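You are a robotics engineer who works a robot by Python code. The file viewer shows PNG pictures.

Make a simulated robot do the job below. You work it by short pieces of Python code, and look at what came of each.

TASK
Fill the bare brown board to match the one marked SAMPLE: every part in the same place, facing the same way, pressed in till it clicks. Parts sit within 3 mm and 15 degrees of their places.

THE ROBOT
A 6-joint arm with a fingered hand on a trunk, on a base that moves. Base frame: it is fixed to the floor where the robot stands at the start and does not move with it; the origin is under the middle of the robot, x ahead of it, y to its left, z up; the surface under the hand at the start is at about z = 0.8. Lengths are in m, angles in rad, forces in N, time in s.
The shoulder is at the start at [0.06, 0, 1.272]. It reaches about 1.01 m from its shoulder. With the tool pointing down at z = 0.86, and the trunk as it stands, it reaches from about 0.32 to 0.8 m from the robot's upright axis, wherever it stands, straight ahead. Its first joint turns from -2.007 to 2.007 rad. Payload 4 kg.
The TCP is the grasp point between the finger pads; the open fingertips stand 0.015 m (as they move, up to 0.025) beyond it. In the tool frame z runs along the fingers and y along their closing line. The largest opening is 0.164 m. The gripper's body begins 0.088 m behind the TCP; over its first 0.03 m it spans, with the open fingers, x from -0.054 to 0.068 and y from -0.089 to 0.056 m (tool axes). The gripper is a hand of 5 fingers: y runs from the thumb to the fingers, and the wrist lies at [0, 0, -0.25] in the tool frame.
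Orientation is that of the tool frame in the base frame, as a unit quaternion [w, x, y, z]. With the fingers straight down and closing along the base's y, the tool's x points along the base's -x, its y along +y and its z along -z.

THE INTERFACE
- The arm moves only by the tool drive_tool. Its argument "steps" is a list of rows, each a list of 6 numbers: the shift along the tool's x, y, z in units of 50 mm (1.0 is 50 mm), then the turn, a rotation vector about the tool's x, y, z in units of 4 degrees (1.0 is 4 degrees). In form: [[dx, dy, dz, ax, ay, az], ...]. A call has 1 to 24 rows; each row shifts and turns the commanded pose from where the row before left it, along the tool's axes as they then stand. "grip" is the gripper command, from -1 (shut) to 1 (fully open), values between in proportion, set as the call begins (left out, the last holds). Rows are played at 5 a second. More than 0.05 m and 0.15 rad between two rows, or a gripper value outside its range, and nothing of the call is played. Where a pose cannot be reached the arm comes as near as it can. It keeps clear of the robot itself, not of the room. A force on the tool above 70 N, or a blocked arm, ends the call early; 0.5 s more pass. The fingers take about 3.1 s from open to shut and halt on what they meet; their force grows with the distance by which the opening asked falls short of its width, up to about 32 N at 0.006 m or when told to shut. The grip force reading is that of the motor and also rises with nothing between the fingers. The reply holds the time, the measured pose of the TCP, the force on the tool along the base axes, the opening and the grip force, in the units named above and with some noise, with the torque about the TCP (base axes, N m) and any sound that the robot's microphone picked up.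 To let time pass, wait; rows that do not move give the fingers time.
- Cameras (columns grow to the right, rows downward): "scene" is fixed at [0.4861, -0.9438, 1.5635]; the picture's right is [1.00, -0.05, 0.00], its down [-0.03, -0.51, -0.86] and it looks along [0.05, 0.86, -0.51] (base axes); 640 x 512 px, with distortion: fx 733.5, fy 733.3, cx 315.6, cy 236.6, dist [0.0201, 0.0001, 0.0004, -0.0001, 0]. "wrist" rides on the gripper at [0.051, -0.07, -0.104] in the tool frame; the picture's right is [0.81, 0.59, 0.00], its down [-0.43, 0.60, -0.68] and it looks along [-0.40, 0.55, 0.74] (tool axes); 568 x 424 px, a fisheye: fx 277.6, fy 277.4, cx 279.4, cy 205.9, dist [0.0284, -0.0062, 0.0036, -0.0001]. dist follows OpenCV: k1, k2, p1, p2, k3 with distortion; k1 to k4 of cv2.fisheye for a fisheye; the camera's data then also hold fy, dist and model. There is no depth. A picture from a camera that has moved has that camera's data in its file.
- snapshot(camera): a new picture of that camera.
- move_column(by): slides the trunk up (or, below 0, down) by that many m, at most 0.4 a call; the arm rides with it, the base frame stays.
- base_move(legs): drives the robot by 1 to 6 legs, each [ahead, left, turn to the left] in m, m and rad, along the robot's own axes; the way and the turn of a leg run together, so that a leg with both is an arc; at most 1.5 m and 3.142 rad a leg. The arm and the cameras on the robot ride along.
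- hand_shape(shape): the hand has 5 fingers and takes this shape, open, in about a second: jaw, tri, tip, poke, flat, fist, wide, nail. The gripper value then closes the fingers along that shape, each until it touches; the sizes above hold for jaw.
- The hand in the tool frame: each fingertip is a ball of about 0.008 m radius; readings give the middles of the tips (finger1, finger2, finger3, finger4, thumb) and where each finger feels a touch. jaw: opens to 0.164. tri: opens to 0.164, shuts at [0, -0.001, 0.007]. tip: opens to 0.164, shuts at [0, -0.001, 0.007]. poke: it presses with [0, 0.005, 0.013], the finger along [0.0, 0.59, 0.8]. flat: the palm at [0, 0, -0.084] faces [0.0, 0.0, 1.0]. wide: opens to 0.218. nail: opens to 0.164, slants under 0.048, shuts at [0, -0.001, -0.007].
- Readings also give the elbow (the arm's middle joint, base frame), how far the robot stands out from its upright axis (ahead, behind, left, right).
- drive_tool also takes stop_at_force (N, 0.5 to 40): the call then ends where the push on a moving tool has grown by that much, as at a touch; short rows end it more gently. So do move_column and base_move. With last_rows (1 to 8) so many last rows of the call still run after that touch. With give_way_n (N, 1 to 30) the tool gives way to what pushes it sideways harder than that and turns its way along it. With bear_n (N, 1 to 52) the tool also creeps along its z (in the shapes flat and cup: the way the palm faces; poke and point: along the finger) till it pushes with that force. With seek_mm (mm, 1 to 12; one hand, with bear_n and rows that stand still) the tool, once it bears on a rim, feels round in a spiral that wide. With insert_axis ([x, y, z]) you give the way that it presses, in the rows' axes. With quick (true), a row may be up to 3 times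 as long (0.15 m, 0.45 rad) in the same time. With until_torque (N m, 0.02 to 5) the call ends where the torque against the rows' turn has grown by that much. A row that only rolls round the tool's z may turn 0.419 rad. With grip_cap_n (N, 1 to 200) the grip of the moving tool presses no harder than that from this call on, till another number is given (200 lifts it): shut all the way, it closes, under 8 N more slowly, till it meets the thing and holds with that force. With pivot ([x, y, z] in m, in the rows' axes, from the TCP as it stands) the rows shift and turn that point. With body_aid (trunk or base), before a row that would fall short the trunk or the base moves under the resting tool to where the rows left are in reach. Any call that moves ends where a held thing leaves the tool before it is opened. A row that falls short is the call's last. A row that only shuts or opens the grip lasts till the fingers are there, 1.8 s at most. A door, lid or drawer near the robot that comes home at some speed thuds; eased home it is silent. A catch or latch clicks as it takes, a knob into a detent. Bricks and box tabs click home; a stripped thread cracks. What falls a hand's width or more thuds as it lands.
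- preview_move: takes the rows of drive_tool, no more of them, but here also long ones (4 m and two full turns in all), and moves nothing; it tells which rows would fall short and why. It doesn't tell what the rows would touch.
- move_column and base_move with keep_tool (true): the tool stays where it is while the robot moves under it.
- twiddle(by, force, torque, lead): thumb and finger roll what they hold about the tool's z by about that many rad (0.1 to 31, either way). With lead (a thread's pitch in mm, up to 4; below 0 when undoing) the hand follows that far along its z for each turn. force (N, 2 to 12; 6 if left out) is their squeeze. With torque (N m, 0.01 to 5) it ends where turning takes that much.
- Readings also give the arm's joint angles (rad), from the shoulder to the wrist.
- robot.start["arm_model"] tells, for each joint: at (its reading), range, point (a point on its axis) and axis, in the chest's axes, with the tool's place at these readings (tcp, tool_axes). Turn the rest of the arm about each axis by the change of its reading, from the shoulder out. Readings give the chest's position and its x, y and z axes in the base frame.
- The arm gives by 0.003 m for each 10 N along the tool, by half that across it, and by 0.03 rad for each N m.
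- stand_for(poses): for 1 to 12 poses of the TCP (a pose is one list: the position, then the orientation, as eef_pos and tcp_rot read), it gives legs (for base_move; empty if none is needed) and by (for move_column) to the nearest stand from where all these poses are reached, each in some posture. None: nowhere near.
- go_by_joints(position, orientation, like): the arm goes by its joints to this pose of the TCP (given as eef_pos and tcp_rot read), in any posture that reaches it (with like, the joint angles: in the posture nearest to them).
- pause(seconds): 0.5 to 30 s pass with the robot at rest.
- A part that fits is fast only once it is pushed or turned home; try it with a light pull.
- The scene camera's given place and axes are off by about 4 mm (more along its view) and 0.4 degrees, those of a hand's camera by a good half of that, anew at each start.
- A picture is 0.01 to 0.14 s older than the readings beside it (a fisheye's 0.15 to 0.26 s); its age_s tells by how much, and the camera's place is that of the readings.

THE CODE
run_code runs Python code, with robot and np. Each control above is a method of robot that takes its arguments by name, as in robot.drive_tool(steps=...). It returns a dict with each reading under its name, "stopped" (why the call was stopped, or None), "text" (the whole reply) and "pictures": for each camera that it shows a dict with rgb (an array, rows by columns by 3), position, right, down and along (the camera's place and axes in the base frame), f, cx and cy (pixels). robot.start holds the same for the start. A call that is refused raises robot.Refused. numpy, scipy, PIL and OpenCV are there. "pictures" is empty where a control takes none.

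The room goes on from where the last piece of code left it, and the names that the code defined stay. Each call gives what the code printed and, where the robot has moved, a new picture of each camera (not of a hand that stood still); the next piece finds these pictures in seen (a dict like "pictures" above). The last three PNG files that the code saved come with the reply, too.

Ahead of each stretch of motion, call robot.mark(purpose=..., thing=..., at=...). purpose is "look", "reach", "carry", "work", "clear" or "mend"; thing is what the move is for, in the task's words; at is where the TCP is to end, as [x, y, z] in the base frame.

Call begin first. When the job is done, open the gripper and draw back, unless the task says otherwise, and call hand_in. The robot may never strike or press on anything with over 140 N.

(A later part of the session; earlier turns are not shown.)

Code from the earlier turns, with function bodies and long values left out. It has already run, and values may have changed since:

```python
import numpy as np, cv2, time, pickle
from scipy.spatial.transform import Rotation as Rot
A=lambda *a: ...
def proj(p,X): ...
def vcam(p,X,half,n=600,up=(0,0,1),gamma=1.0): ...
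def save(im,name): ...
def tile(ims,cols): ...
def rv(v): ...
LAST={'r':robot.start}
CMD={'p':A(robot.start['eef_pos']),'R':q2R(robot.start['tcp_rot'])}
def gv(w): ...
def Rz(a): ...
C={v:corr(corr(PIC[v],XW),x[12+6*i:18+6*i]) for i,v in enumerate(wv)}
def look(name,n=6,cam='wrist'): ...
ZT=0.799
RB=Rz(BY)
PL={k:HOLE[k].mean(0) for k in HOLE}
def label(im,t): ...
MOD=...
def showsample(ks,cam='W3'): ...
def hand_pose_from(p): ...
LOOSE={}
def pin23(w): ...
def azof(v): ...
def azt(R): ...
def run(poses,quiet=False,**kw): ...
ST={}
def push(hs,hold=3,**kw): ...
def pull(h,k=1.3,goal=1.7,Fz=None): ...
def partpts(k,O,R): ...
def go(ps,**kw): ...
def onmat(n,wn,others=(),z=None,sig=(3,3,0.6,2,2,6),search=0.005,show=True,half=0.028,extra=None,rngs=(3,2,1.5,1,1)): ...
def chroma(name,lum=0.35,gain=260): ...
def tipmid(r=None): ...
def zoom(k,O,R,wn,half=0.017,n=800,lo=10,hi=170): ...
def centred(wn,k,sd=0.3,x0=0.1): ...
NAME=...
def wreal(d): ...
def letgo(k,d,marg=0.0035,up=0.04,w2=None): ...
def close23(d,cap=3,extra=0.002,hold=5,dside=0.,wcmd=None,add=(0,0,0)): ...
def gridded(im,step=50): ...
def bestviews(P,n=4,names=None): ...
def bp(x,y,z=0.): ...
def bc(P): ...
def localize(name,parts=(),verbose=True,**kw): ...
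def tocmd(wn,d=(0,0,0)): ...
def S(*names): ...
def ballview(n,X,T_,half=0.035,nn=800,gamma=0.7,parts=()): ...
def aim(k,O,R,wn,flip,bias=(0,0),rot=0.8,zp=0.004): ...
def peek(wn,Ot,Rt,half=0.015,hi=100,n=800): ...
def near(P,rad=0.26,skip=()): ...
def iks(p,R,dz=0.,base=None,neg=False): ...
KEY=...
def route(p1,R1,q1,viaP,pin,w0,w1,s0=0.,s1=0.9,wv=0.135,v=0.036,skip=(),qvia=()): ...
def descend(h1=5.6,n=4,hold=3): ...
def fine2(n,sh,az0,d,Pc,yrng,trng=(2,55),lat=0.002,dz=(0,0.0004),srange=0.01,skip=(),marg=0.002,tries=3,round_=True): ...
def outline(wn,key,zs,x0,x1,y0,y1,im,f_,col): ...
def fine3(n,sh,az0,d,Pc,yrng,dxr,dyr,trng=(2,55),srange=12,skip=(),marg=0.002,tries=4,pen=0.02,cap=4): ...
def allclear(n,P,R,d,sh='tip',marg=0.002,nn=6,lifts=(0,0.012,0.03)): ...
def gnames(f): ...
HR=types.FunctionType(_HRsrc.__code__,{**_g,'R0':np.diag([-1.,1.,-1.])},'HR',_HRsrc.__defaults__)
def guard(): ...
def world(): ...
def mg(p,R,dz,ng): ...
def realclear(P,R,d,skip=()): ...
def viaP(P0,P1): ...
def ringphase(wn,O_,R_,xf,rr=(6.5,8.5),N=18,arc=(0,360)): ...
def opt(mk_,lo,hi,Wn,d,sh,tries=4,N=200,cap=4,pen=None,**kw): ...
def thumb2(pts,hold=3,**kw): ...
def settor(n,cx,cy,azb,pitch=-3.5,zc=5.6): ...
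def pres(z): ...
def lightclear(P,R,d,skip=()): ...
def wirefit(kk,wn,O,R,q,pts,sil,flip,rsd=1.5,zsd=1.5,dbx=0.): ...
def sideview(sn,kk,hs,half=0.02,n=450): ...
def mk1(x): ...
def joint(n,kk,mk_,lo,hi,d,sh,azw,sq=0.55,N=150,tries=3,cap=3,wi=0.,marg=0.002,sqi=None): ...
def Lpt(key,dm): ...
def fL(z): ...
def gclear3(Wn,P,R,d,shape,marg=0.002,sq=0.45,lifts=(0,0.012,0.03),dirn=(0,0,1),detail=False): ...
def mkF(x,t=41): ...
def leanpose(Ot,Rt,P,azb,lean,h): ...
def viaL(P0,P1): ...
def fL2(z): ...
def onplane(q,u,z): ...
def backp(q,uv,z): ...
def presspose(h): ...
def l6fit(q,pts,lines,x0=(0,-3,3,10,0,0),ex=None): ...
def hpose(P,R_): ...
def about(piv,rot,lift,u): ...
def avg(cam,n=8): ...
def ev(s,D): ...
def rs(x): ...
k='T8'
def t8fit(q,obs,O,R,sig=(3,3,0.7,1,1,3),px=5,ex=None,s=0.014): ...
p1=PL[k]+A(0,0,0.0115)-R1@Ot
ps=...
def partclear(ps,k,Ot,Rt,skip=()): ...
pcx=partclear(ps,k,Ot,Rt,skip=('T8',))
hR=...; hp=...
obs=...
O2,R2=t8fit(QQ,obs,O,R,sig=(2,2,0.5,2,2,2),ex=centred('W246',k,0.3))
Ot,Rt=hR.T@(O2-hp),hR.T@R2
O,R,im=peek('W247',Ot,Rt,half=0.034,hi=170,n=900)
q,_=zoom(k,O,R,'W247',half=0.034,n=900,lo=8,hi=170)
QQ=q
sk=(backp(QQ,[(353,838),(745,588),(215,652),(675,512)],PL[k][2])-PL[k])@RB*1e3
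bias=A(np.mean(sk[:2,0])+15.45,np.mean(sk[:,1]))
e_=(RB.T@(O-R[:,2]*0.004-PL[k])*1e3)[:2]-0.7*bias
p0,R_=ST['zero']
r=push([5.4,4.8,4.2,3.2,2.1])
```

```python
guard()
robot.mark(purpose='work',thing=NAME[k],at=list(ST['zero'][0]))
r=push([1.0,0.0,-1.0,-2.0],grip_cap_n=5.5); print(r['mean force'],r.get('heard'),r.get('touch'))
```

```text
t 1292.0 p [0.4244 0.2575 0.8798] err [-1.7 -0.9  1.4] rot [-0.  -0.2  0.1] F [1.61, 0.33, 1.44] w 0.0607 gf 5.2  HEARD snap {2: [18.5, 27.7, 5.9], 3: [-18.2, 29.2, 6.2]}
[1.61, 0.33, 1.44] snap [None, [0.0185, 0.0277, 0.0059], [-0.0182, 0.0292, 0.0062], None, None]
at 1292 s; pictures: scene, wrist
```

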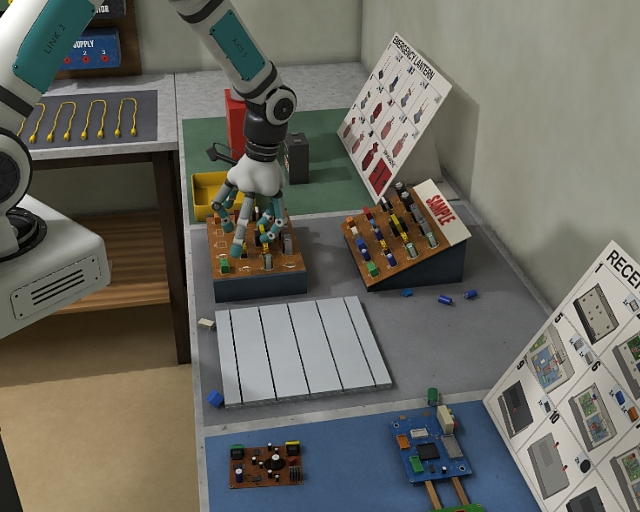

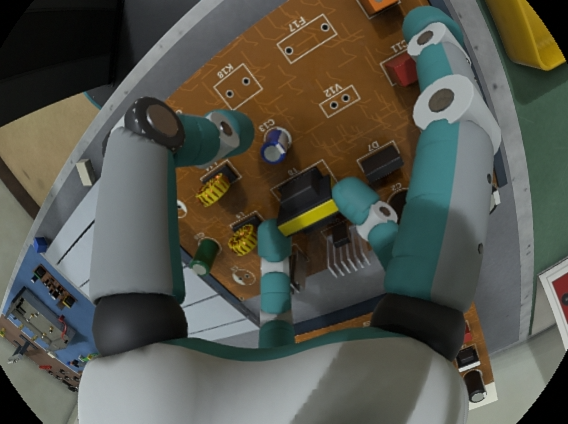

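```python
guard()
ok=pull(-2.0,1.0,Fz=1.44)
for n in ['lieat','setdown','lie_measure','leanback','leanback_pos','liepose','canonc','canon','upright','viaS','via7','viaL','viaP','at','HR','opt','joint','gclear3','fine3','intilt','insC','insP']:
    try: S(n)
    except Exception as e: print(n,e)
```

```text
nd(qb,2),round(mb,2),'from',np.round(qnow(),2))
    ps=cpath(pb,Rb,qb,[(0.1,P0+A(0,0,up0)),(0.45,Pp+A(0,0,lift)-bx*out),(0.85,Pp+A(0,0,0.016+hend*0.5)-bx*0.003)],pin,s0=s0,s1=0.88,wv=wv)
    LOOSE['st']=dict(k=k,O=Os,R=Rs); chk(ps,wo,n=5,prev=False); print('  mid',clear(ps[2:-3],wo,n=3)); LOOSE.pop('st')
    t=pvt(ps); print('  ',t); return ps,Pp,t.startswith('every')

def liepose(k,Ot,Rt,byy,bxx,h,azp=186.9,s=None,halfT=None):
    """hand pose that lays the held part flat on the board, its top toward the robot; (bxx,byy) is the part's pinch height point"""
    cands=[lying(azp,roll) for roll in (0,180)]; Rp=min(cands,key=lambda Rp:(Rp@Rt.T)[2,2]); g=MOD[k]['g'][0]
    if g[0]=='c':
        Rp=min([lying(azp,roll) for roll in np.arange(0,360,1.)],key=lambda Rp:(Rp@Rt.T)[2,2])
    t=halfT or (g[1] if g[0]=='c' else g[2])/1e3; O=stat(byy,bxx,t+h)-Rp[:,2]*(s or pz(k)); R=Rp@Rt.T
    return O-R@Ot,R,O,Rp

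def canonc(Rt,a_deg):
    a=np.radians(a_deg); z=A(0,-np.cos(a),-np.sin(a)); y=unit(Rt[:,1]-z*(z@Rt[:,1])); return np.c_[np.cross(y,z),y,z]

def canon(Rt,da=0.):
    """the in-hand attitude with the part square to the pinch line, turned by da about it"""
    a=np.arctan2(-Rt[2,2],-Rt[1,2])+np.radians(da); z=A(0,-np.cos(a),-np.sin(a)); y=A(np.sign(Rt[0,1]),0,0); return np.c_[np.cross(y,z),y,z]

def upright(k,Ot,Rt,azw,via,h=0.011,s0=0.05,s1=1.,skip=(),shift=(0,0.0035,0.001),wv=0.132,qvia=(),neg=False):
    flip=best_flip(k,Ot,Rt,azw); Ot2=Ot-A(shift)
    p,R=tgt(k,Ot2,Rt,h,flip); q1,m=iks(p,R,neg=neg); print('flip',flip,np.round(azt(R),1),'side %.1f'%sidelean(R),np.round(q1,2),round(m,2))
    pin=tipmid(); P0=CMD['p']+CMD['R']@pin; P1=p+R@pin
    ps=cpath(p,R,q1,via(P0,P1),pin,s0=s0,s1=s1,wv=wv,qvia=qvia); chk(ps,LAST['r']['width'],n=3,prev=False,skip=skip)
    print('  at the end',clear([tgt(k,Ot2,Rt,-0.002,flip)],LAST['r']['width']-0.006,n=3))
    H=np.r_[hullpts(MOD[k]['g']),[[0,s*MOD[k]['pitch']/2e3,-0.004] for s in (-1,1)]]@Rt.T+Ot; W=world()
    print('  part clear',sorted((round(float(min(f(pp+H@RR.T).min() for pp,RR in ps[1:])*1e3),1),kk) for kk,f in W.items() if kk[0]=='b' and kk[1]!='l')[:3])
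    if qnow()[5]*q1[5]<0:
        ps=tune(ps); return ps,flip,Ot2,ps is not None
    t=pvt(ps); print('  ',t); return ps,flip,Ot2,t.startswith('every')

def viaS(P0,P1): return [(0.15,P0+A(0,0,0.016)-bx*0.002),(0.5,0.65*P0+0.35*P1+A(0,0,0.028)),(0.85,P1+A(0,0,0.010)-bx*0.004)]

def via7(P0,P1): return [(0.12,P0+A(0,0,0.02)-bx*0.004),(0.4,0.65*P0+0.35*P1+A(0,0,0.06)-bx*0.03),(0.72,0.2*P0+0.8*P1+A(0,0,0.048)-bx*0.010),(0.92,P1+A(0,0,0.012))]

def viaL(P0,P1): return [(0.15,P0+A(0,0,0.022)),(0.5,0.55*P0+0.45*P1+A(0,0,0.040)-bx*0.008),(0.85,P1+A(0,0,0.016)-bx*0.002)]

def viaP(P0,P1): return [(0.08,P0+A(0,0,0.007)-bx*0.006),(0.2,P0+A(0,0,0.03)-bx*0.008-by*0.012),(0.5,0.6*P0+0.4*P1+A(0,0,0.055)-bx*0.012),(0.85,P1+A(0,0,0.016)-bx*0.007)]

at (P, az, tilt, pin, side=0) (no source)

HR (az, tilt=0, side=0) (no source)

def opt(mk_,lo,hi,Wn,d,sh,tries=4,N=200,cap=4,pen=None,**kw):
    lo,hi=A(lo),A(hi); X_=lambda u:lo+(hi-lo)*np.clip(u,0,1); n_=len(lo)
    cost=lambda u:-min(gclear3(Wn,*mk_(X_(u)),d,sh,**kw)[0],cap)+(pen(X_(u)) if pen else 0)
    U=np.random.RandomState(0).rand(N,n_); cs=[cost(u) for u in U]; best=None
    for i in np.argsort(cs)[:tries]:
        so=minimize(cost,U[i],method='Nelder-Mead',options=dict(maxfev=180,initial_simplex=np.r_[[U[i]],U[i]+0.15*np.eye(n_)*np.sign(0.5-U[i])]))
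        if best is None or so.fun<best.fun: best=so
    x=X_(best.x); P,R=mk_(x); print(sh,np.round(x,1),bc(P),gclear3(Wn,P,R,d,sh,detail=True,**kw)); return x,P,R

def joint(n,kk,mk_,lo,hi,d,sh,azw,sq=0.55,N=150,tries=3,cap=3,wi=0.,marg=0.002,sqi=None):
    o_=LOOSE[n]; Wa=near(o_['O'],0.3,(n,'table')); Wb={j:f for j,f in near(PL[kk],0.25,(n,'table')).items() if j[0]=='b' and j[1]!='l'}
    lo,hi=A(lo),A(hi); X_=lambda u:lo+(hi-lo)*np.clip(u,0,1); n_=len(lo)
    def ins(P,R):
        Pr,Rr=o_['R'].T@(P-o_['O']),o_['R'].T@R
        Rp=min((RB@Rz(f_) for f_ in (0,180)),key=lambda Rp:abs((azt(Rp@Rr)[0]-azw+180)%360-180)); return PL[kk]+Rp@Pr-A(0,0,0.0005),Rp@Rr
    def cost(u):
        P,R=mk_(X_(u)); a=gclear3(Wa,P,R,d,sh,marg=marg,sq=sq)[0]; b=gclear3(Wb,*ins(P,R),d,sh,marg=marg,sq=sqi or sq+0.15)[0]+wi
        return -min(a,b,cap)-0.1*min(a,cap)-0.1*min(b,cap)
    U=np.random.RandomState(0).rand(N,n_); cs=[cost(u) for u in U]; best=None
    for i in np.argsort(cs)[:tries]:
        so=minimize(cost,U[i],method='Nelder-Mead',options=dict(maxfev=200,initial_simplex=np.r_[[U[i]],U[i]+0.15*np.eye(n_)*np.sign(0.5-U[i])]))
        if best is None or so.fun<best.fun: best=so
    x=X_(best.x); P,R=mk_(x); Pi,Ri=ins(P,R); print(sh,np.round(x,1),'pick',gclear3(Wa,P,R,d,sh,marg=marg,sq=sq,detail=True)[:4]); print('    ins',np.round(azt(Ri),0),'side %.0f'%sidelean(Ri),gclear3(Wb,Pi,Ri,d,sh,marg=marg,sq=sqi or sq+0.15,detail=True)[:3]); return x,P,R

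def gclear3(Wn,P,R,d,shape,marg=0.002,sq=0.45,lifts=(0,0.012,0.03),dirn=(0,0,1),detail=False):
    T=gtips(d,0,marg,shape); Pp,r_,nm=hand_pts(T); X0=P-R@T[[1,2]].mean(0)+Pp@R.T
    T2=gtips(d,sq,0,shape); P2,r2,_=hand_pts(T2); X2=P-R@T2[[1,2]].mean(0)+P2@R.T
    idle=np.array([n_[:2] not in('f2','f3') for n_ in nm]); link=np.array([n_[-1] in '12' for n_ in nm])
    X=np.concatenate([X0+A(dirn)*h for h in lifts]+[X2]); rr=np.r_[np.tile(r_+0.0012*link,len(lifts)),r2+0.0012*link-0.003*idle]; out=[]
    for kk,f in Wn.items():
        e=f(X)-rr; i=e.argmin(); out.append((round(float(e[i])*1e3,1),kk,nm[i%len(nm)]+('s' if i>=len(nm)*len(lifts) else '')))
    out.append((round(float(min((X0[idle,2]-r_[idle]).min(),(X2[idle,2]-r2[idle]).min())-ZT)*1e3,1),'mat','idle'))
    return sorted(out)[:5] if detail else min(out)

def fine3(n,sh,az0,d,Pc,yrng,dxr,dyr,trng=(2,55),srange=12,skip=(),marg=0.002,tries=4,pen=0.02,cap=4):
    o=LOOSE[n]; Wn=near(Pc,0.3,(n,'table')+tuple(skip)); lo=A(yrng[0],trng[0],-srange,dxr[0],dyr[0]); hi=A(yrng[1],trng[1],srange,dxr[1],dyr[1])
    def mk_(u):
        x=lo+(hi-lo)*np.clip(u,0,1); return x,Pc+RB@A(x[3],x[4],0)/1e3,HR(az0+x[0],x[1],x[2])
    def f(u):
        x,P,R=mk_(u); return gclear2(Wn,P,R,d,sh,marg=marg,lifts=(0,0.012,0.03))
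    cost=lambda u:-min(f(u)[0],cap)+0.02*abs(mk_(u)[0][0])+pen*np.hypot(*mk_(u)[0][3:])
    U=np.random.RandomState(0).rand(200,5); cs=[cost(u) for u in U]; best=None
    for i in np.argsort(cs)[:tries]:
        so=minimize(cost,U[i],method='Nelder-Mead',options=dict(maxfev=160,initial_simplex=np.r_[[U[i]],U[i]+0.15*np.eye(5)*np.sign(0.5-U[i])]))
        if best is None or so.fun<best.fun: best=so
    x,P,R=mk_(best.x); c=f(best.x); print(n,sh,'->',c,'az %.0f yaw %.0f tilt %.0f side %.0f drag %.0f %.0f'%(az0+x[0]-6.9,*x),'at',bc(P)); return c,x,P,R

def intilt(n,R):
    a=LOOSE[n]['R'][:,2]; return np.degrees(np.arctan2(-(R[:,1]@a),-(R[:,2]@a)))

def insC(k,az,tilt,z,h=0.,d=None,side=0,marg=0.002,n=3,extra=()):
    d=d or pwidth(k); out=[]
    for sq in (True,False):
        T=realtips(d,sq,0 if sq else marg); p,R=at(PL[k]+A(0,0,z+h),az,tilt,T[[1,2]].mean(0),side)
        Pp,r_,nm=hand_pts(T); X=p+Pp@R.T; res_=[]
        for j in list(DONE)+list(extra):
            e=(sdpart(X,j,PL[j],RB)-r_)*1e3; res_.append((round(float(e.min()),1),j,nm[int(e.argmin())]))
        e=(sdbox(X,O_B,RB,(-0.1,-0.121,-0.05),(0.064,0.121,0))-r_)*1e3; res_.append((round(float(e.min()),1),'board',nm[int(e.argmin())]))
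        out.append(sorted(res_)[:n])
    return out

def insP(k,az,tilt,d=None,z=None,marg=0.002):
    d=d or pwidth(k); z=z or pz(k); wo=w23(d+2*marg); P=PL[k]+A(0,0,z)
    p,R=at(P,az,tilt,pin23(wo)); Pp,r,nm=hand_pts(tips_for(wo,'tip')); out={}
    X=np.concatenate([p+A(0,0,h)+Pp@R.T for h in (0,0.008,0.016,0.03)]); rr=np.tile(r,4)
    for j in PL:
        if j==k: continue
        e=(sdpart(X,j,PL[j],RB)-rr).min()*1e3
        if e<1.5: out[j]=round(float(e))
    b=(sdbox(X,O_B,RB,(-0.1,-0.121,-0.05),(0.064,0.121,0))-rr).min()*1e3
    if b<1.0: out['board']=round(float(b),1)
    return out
at 1295 s; pictures: scene, wrist
```

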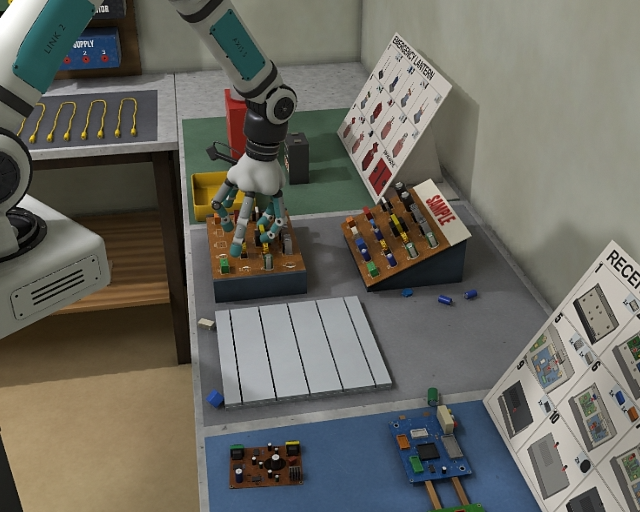

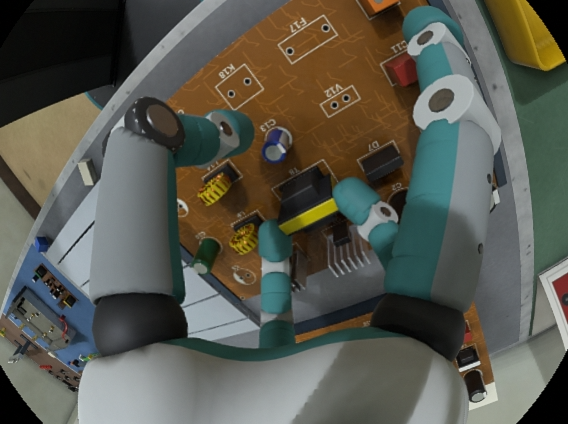

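```python
guard()
print(ok,ST.get('Fz'),ST.get('h'),LAST['r'].get('heard'),LAST['r']['mean force'])
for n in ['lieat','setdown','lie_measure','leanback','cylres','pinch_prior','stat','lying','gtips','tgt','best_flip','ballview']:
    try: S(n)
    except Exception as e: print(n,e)
print({n_:(np.round(bc(v[0])),np.round(azt(v[1]))) for n_,v in KEY.items()})
```

```text
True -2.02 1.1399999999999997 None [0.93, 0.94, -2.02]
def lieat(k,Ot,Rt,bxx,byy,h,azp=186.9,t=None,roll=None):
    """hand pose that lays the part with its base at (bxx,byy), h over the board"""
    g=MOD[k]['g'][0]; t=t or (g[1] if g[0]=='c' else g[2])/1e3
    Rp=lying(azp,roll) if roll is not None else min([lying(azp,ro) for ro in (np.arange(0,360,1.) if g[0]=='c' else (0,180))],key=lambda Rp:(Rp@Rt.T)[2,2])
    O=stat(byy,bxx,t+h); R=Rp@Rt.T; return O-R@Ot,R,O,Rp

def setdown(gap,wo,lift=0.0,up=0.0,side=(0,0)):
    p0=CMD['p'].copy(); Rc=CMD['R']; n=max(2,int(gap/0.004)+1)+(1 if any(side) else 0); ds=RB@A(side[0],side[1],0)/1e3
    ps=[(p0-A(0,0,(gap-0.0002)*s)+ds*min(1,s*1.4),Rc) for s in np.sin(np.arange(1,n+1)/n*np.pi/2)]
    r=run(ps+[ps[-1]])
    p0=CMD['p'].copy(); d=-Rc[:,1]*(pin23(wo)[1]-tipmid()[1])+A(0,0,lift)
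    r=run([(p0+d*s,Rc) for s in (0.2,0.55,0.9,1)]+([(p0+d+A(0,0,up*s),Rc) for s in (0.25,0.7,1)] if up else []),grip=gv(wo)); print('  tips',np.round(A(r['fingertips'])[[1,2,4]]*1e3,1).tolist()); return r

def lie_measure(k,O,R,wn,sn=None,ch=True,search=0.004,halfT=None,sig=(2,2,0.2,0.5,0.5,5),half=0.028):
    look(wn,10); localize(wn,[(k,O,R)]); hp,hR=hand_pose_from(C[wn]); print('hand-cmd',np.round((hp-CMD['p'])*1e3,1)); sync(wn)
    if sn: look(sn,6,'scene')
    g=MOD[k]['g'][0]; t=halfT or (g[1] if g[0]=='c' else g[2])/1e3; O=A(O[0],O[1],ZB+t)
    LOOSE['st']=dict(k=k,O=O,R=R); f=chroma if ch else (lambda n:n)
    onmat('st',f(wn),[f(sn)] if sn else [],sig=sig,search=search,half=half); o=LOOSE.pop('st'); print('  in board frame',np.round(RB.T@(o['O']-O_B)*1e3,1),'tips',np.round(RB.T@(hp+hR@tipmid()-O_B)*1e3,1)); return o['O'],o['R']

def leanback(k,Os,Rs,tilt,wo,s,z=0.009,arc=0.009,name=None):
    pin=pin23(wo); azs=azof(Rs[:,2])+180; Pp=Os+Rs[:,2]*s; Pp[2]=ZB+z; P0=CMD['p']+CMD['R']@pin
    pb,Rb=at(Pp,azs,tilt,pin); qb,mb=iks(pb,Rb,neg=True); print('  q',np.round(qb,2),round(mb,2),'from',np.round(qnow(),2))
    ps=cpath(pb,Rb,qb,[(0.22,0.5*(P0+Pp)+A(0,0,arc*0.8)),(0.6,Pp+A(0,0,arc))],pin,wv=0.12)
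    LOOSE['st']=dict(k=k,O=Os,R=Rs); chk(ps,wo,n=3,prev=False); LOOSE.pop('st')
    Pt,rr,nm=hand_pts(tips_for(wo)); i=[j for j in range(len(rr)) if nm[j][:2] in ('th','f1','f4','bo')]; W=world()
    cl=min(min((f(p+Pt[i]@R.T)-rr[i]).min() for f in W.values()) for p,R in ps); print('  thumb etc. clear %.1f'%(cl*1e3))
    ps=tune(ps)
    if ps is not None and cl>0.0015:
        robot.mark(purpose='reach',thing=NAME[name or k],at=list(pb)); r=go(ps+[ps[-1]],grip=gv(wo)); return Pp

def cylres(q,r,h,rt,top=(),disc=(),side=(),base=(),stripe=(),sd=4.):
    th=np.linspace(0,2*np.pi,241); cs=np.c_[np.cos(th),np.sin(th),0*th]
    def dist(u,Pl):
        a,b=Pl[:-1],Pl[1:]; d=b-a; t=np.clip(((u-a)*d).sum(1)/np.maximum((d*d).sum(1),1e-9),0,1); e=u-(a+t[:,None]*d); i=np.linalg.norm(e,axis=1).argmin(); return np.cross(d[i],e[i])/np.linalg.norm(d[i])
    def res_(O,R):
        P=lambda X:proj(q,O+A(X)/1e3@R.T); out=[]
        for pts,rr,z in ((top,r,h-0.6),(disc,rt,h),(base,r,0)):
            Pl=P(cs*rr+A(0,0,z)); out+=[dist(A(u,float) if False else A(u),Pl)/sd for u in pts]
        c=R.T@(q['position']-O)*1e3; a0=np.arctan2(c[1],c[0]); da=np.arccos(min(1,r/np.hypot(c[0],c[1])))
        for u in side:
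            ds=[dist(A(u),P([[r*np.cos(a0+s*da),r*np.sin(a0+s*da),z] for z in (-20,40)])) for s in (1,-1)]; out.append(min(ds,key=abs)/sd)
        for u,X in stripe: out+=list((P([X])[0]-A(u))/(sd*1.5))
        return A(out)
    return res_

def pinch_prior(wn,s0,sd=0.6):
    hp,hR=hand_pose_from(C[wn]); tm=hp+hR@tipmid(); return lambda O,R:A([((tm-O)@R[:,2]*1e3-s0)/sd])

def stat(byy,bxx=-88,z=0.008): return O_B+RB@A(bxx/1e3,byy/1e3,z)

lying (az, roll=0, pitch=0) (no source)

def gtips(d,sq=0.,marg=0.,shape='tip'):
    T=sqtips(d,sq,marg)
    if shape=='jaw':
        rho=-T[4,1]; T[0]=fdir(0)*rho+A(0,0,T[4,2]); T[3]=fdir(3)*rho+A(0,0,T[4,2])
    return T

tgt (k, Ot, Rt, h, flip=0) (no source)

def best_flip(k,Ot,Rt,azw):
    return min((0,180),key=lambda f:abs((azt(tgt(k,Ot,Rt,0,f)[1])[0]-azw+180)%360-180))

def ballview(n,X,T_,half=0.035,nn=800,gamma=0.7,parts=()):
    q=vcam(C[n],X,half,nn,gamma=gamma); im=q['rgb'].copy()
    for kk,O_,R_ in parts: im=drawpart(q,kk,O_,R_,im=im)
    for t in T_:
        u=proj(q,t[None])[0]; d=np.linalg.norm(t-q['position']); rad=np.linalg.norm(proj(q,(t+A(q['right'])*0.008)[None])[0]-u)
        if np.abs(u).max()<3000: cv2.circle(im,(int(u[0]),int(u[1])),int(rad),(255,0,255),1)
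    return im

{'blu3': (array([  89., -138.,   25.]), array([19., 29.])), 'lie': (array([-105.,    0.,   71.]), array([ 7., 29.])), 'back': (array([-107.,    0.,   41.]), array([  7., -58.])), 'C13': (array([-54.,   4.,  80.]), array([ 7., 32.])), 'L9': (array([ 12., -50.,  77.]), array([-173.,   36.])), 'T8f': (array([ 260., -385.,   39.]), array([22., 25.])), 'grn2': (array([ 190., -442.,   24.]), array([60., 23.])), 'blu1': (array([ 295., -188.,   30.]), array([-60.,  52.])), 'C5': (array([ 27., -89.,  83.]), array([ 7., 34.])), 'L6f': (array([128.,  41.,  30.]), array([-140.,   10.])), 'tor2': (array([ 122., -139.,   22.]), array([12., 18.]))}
at 1295 s; pictures: none, as the robot has not moved
```

```python
guard()
o=LOOSE['grn2']; X=o['O']+o['R'][:,2]*0.012; bv=bestviews(X,30); print(bv)
names=[n for _,n in bv[:11]]+['S116']
ims=[]
for n_ in names:
    q=vcam(C[n_],X,0.024,400,gamma=0.65); im=q['rgb'].copy(); u=proj(q,A([X,X+o['R'][:,1]*0.016,o['O']+o['R'][:,2]*0.03]))
    cv2.line(im,tuple(u[0].astype(int)),tuple(u[1].astype(int)),(255,0,255),1); cv2.line(im,tuple(u[0].astype(int)),tuple(u[2].astype(int)),(0,255,255),1); ims.append(label(im,n_))
save(tile(ims,4),'a.png')
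save(tile(showsample(['C5','C15','C19','C13']),4),'b.png')
```

```text
[(0.17, 'W245'), (0.172, 'W244'), (0.173, 'W243'), (0.191, 'W242'), (0.204, 'W9'), (0.208, 'W8'), (0.231, 'W10'), (0.243, 'W75'), (0.255, 'W4'), (0.268, 'W12'), (0.27, 'W6'), (0.27, 'W7'), (0.271, 'W11'), (0.272, 'W50'), (0.284, 'W5'), (0.293, 'W39'), (0.293, 'W49'), (0.302, 'W198'), (0.308, 'W38'), (0.31, 'W199'), (0.312, 'W196'), (0.312, 'W98'), (0.325, 'W97'), (0.328, 'W195'), (0.332, 'W194'), (0.334, 'W200'), (0.345, 'W201'), (0.348, 'W197'), (0.389, 'W171'), (0.39, 'W170')]
at 1295 s; pictures: a.png, b.png
```

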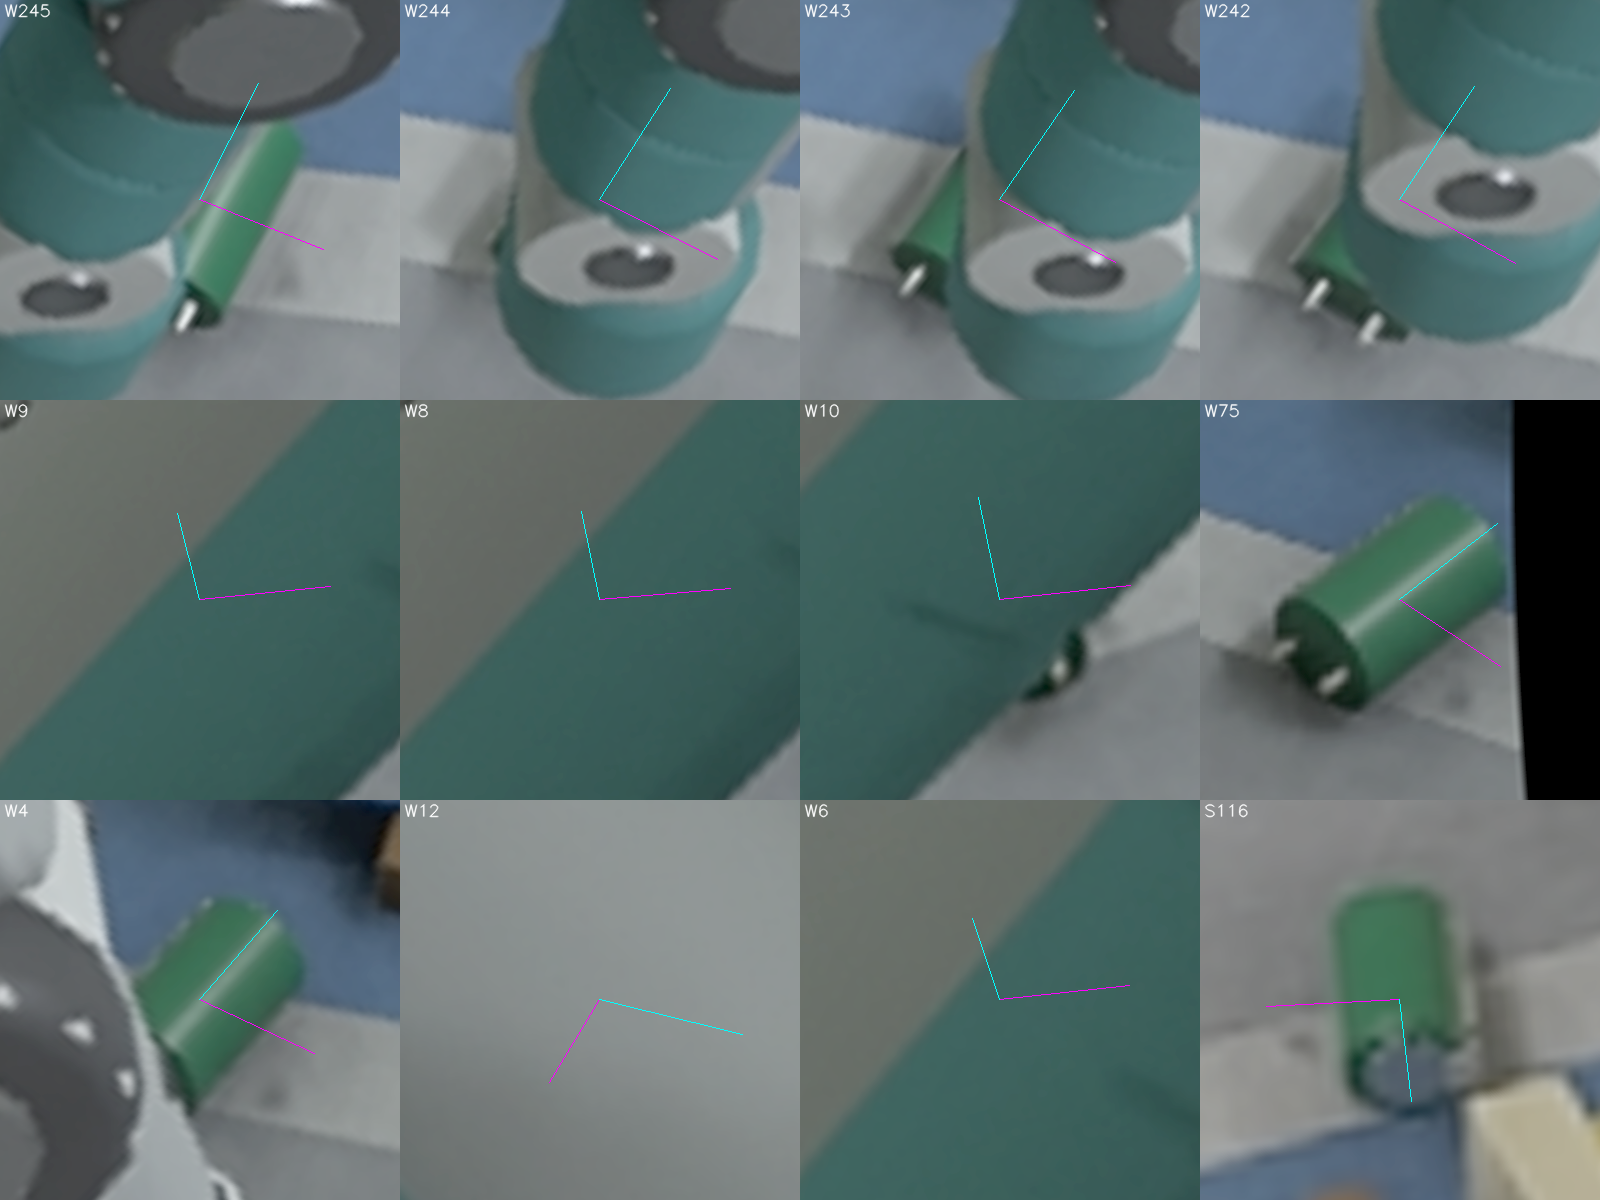

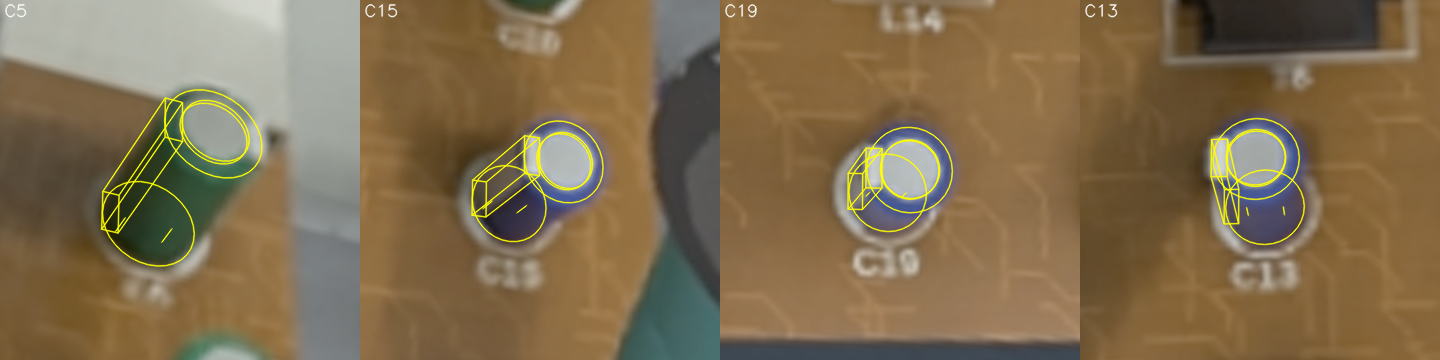

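```python
guard()
o=LOOSE['grn2']; o['R']=o['R']@Rz(180); kk='C5'; dd_=0.0148; a_=o['R'][:,2]; az0=azof(a_)+180; print(az0)
Wn=near(o['O'],0.3,('grn2','T8','table'))
def mk(x):
    P_=o['O']+a_*x[3]/1e3; P_[2]=ZT+0.0102; return P_,HR(az0+x[0],x[1],x[2])
for yl,yh in ((-3,3),(-10,0),(-25,0)):
    x,P_,R_=opt(mk,(yl,10,-6,8),(yh,40,6,16),Wn,dd_,'tip',pen=lambda x:0.03*abs(x[0])+0.02*x[1]+0.05*abs(x[2]),marg=0.003,cap=6)
    p_=P_-R_@pin23(wreal(dd_+0.006)); print('   ',[mg(p_,R_,dz_,False) for dz_ in (0,0.1)],mg(p_,R_,0,True))
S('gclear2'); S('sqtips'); print(list(Wn))
```

```text
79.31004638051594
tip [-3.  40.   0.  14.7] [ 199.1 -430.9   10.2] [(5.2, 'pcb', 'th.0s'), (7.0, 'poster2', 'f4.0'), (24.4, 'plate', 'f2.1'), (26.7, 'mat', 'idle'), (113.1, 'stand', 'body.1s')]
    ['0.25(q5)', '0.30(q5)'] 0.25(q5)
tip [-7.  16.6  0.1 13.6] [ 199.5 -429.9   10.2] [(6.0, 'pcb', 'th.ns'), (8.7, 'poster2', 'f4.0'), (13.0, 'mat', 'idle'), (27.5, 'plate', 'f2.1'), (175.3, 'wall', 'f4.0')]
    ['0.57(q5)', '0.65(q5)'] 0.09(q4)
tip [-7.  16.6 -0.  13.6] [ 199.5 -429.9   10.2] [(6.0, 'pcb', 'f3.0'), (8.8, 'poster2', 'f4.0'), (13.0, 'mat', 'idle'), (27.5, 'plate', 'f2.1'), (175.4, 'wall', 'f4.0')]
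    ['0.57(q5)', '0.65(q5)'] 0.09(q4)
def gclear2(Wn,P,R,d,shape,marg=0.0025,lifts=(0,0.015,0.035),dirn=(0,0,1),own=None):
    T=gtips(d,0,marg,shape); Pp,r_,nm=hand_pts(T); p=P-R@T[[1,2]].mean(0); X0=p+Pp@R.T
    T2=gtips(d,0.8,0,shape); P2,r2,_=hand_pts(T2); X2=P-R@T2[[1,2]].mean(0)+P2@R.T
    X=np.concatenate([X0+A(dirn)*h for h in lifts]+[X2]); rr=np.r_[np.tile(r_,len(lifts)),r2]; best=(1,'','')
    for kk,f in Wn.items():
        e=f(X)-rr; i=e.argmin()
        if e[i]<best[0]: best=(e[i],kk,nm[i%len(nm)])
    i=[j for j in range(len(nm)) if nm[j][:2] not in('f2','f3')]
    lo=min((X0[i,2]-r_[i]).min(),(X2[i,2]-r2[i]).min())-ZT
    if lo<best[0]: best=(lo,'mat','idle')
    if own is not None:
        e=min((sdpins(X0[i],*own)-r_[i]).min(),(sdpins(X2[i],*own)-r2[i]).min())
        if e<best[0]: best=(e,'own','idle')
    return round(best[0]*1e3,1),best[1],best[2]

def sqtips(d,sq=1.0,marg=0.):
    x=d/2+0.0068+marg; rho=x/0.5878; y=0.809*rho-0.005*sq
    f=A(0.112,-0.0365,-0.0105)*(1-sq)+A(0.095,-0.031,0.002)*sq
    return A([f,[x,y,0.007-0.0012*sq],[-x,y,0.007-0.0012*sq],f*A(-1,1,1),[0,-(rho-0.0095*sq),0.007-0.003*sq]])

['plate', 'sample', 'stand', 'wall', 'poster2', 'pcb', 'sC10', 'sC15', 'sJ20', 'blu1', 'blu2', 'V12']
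at 1295 s; pictures: none, as the robot has not moved
```

```python
guard()
r=letgo('T8',0.0355,marg=0.0025,up=0.032); print(r.get('heard'))
k='C5'; d=0.0148; n0='grn2'
P_,Rg=mk(A(-6,18,0,13.5)); print(gclear3(Wn,P_,Rg,d,'tip',marg=0.003,detail=True))
wo=wreal(d+0.007); pin_=pin23(wo); p1=P_+A(0,0,0.02)-Rg@pin_; q1,m_=iks(p1,Rg,neg=False); print(np.round(q1,2),m_,wo)
ps=route(p1,Rg,q1,[(0.15,bp(2,-12,125)),(0.5,bp(90,-210,125)),(0.85,bp(190,-412,62))],pin_,0.075,wo,s0=0.1,s1=0.85)
```

```text
t 1297.4 p [0.4178 0.2564 0.9147] err [-0.9 -1.2  1. ] rot [ 0.  -0.2  0.1] F [0.1, -0.4, -0.5] w 0.0761 gf 0.0   
None
[(5.2, 'pcb', 'th.0s'), (7.7, 'poster2', 'f4.0'), (13.9, 'mat', 'idle'), (27.2, 'plate', 'f2.1'), (173.4, 'wall', 'f4.0')]
[ 0.78  0.96  0.    1.44 -0.39  0.88 -1.  ] 0.5323141952715497 0.04354406260632869
19 rows every row is in reach [(6.6, 'pcb', 'f3.0', 18), (11.8, 'grn2', 'f3.n', 18), (17.7, 'poster2', 'f4.0', 18), (21.3, 'table', 'f2.n', 18)]
at 1297 s; pictures: scene, wrist
```

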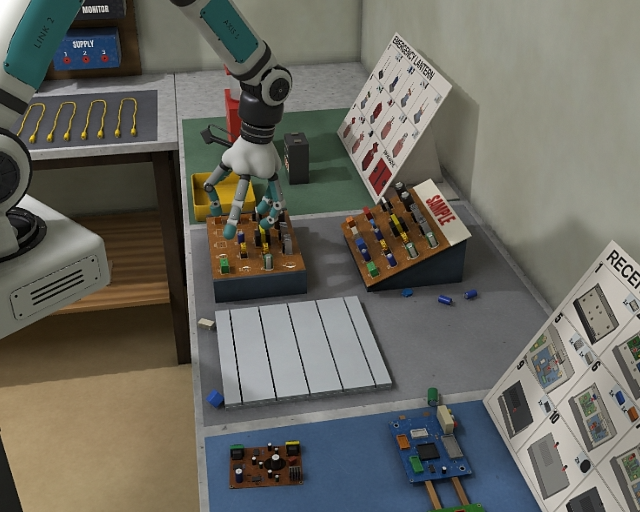

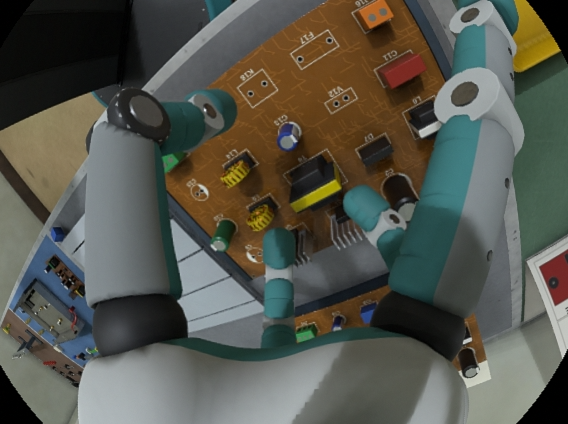

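```python
guard()
robot.mark(purpose='reach',thing=NAME[k],at=list(P_-Rg@pin_))
r=go(ps+[ps[-1]]*2,grip=gv(wo))
look('W248',10); tocmd('W248'); look('S119',8,'scene')
ims=onmat(n0,chroma('W248'),[chroma('S119')],sig=(3,3,0.5,1,1,5),show=False,half=0.03)
hp,hR=hand_pose_from(C['W248']); T_=hp+A(r['fingertips'])@hR.T
save(tile(ims,len(ims)),'a.png'); save(ballview('S119',o['O']+A(0,-0.03,0.01),T_-A(0,0,0.02),half=0.08),'b.png')
```

```text
t 1302.4 p [ 0.6959 -0.1615  0.8443] err [-0.6 -0.9  1. ] rot [-0.1 -0.2  0.1] F [0.12, 0.2, 0.06] w 0.0448 gf 0.1   
  q [0.777, 0.951, 0.0, 1.447, -0.393, 0.874, -0.998]
moved [-2.2 -1.  -1.3] [0. 0. 0.]
grn2 centre [ 0.7002 -0.1371  0.8068] moved [-2.5  2.5 -0.1] az -100.8 pitch 0.4 roll 0.1 score 0.44
at 1302 s; pictures: scene, wrist, a.png, b.png
```

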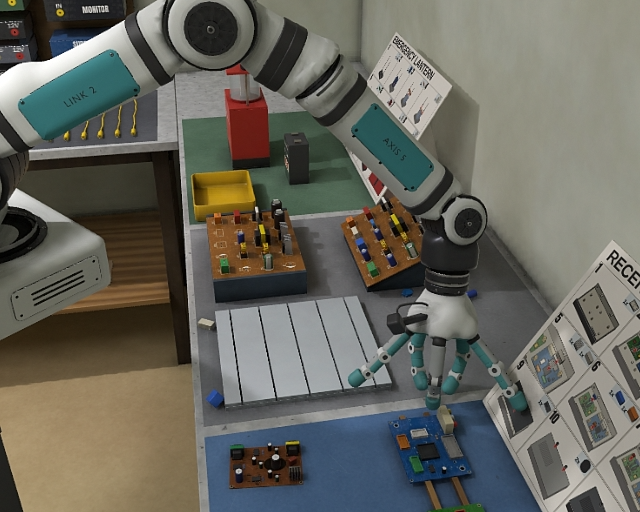

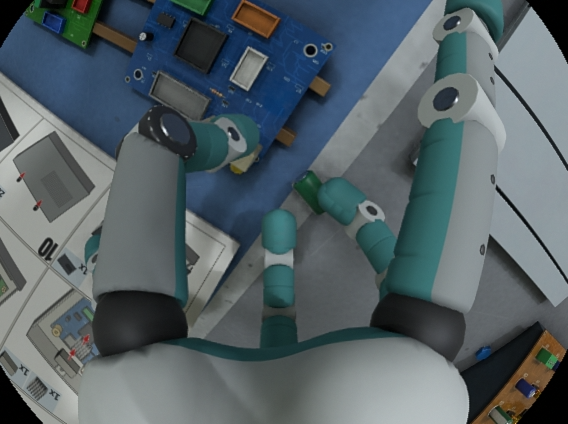

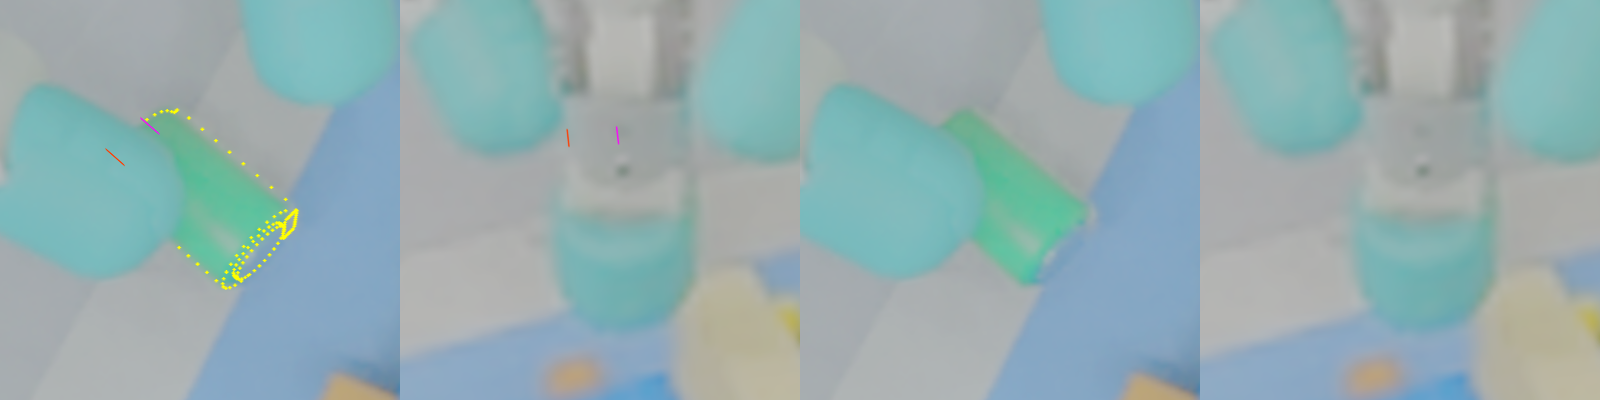

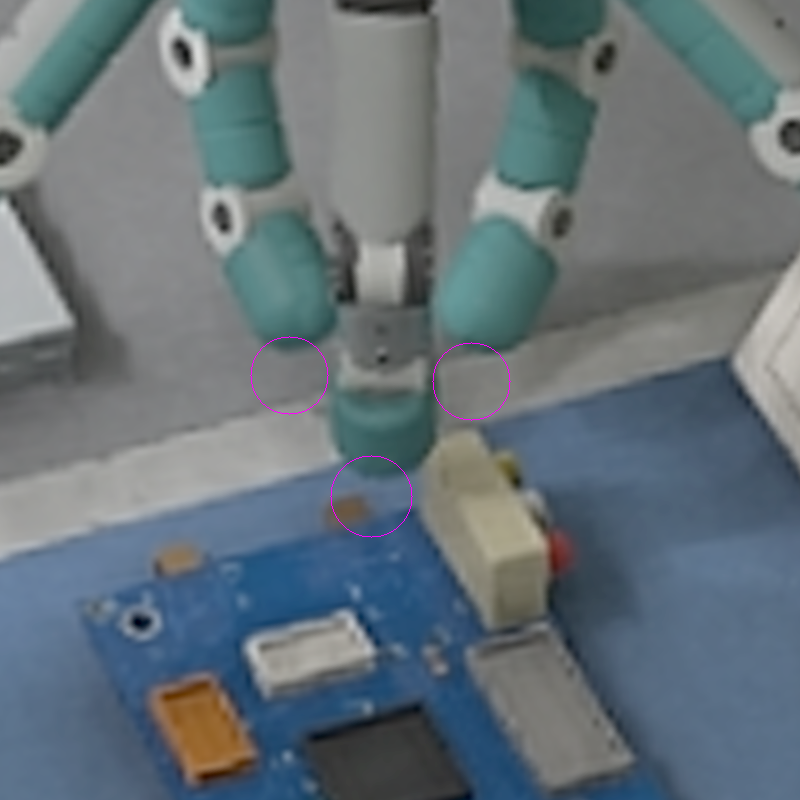

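```python
guard()
o=LOOSE[n0]; a_=o['R'][:,2]; az0=azof(a_)+180
P_,Rg=mk(A(-10,18,0,13.0)); print(gclear3(Wn,P_,Rg,d,'tip',marg=0.0035,detail=True))
pin_=tipmid(); pc,Rc=CMD['p'].copy(),CMD['R']; P0_=pc+Rc@pin_; ps=[]
for u in (0.15,0.4,0.7,0.92,1):
    uu=min(1,2.5*u); Ru=rv(Rot.from_matrix(Rg@Rc.T).as_rotvec()*uu)@Rc; ps.append((P0_+(P_-P0_)*A(uu,uu,u)-Ru@pin_,Ru))
r=run(ps+[ps[-1]]*2,stop_at_force=4); print(r['stopped'],r.get('touch'))
look('W249',8); tocmd('W249')
ims=onmat(n0,chroma('W249'),[],sig=(3,3,0.5,1,1,3),show=False,half=0.03,search=0.002)
hp,hR=hand_pose_from(C['W249']); print('tips in part',np.round((hp+A(r['fingertips'])@hR.T-o['O'])@o['R']*1e3,1).tolist())
save(tile(ims,len(ims)),'a.png')
```

```text
[(6.9, 'pcb', 'th.ns'), (13.9, 'mat', 'idle'), (15.7, 'poster2', 'f4.0'), (25.3, 'plate', 'f2.1'), (182.5, 'wall', 'f4.0')]
t 1304.0 p [ 0.6931 -0.159   0.824 ] err [ 0.4 -2.   1.4] rot [ 0.1 -0.   0.1] F [0.33, 0.08, -0.29] w 0.0448 gf 0.0   
None None
moved [-0.2  0.7  0.2] [0. 0. 0.]
grn2 centre [ 0.7016 -0.1373  0.8067] moved [ 1.4 -0.2 -0. ] az -100.7 pitch 0.1 roll 0.2 score 0.47
tips in part [[-34.8, -119.1, 44.6], [-3.0, -19.6, 9.8], [-1.9, 16.7, 16.3], [-37.7, 100.8, 84.0], [-18.6, -10.9, 63.9]]
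at 1304 s; pictures: scene, wrist, a.png
```

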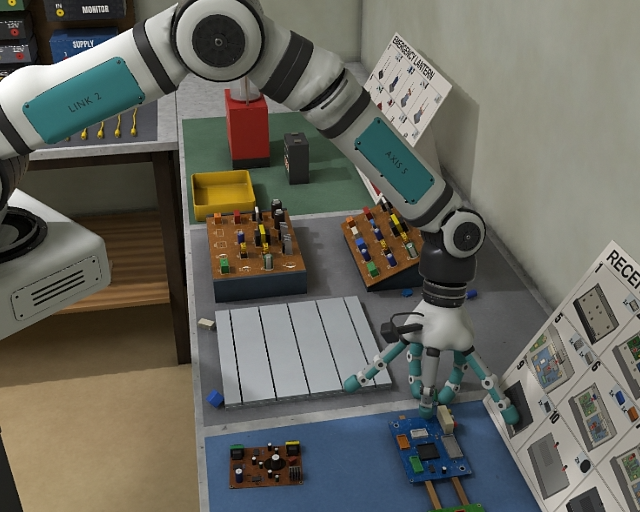

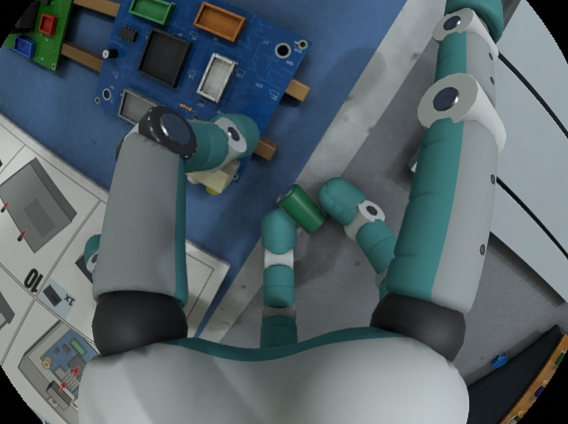

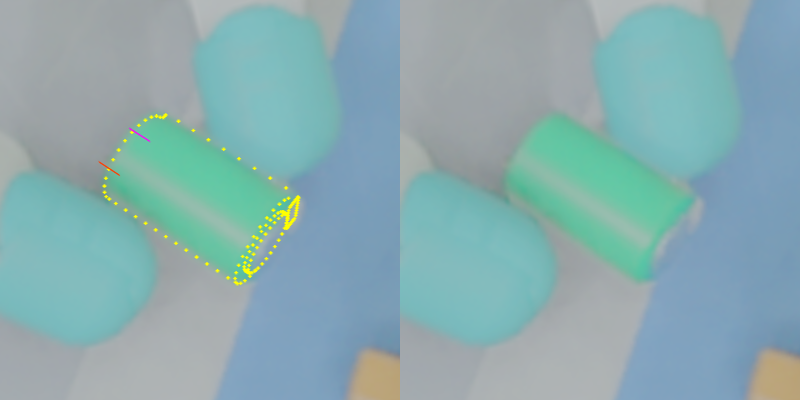

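```python
guard()
r=close23(d,cap=3.0,extra=0.0025,add=o['R'][:,1]*0.0012-A(0,0,0.0006))
look('W250',8); tocmd('W250')
hp,hR=hand_pose_from(C['W250']); O,R=o['O'],o['R']
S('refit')
ims=onmat(n0,chroma('W250'),[],sig=(3,3,0.7,3,3,8),show=False,half=0.025,search=0.002)
print('tips in part',np.round((hp+A(r['fingertips'])@hR.T-o['O'])@o['R']*1e3,1).tolist())
q=vcam(C['W250'],o['O']+o['R'][:,2]*0.012,0.025,400,gamma=0.7)
save(tile(ims+[q['rgb']],3),'a.png')
```

```text
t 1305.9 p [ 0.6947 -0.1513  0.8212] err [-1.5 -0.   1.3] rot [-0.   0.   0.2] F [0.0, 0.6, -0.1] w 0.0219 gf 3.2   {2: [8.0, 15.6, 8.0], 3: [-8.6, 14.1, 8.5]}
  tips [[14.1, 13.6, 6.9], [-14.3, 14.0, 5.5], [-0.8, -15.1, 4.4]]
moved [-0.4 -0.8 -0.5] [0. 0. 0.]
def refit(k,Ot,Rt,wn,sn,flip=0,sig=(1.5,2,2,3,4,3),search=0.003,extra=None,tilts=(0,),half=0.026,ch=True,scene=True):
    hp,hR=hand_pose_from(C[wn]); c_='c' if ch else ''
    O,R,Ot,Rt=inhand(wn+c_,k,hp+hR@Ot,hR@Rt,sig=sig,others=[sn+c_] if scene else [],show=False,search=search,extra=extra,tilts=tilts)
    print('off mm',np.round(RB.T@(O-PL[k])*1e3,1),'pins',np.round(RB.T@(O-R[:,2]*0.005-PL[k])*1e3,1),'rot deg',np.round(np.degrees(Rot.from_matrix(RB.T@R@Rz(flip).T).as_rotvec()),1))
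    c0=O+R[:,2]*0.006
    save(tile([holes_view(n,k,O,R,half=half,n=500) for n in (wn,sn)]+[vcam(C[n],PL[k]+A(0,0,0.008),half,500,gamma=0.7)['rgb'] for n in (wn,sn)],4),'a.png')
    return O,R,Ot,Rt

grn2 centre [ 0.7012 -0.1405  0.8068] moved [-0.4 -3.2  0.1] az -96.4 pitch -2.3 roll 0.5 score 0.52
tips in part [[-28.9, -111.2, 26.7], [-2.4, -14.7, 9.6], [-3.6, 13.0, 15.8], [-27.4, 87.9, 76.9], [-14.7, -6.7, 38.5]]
at 1308 s; pictures: scene, wrist, a.png
```

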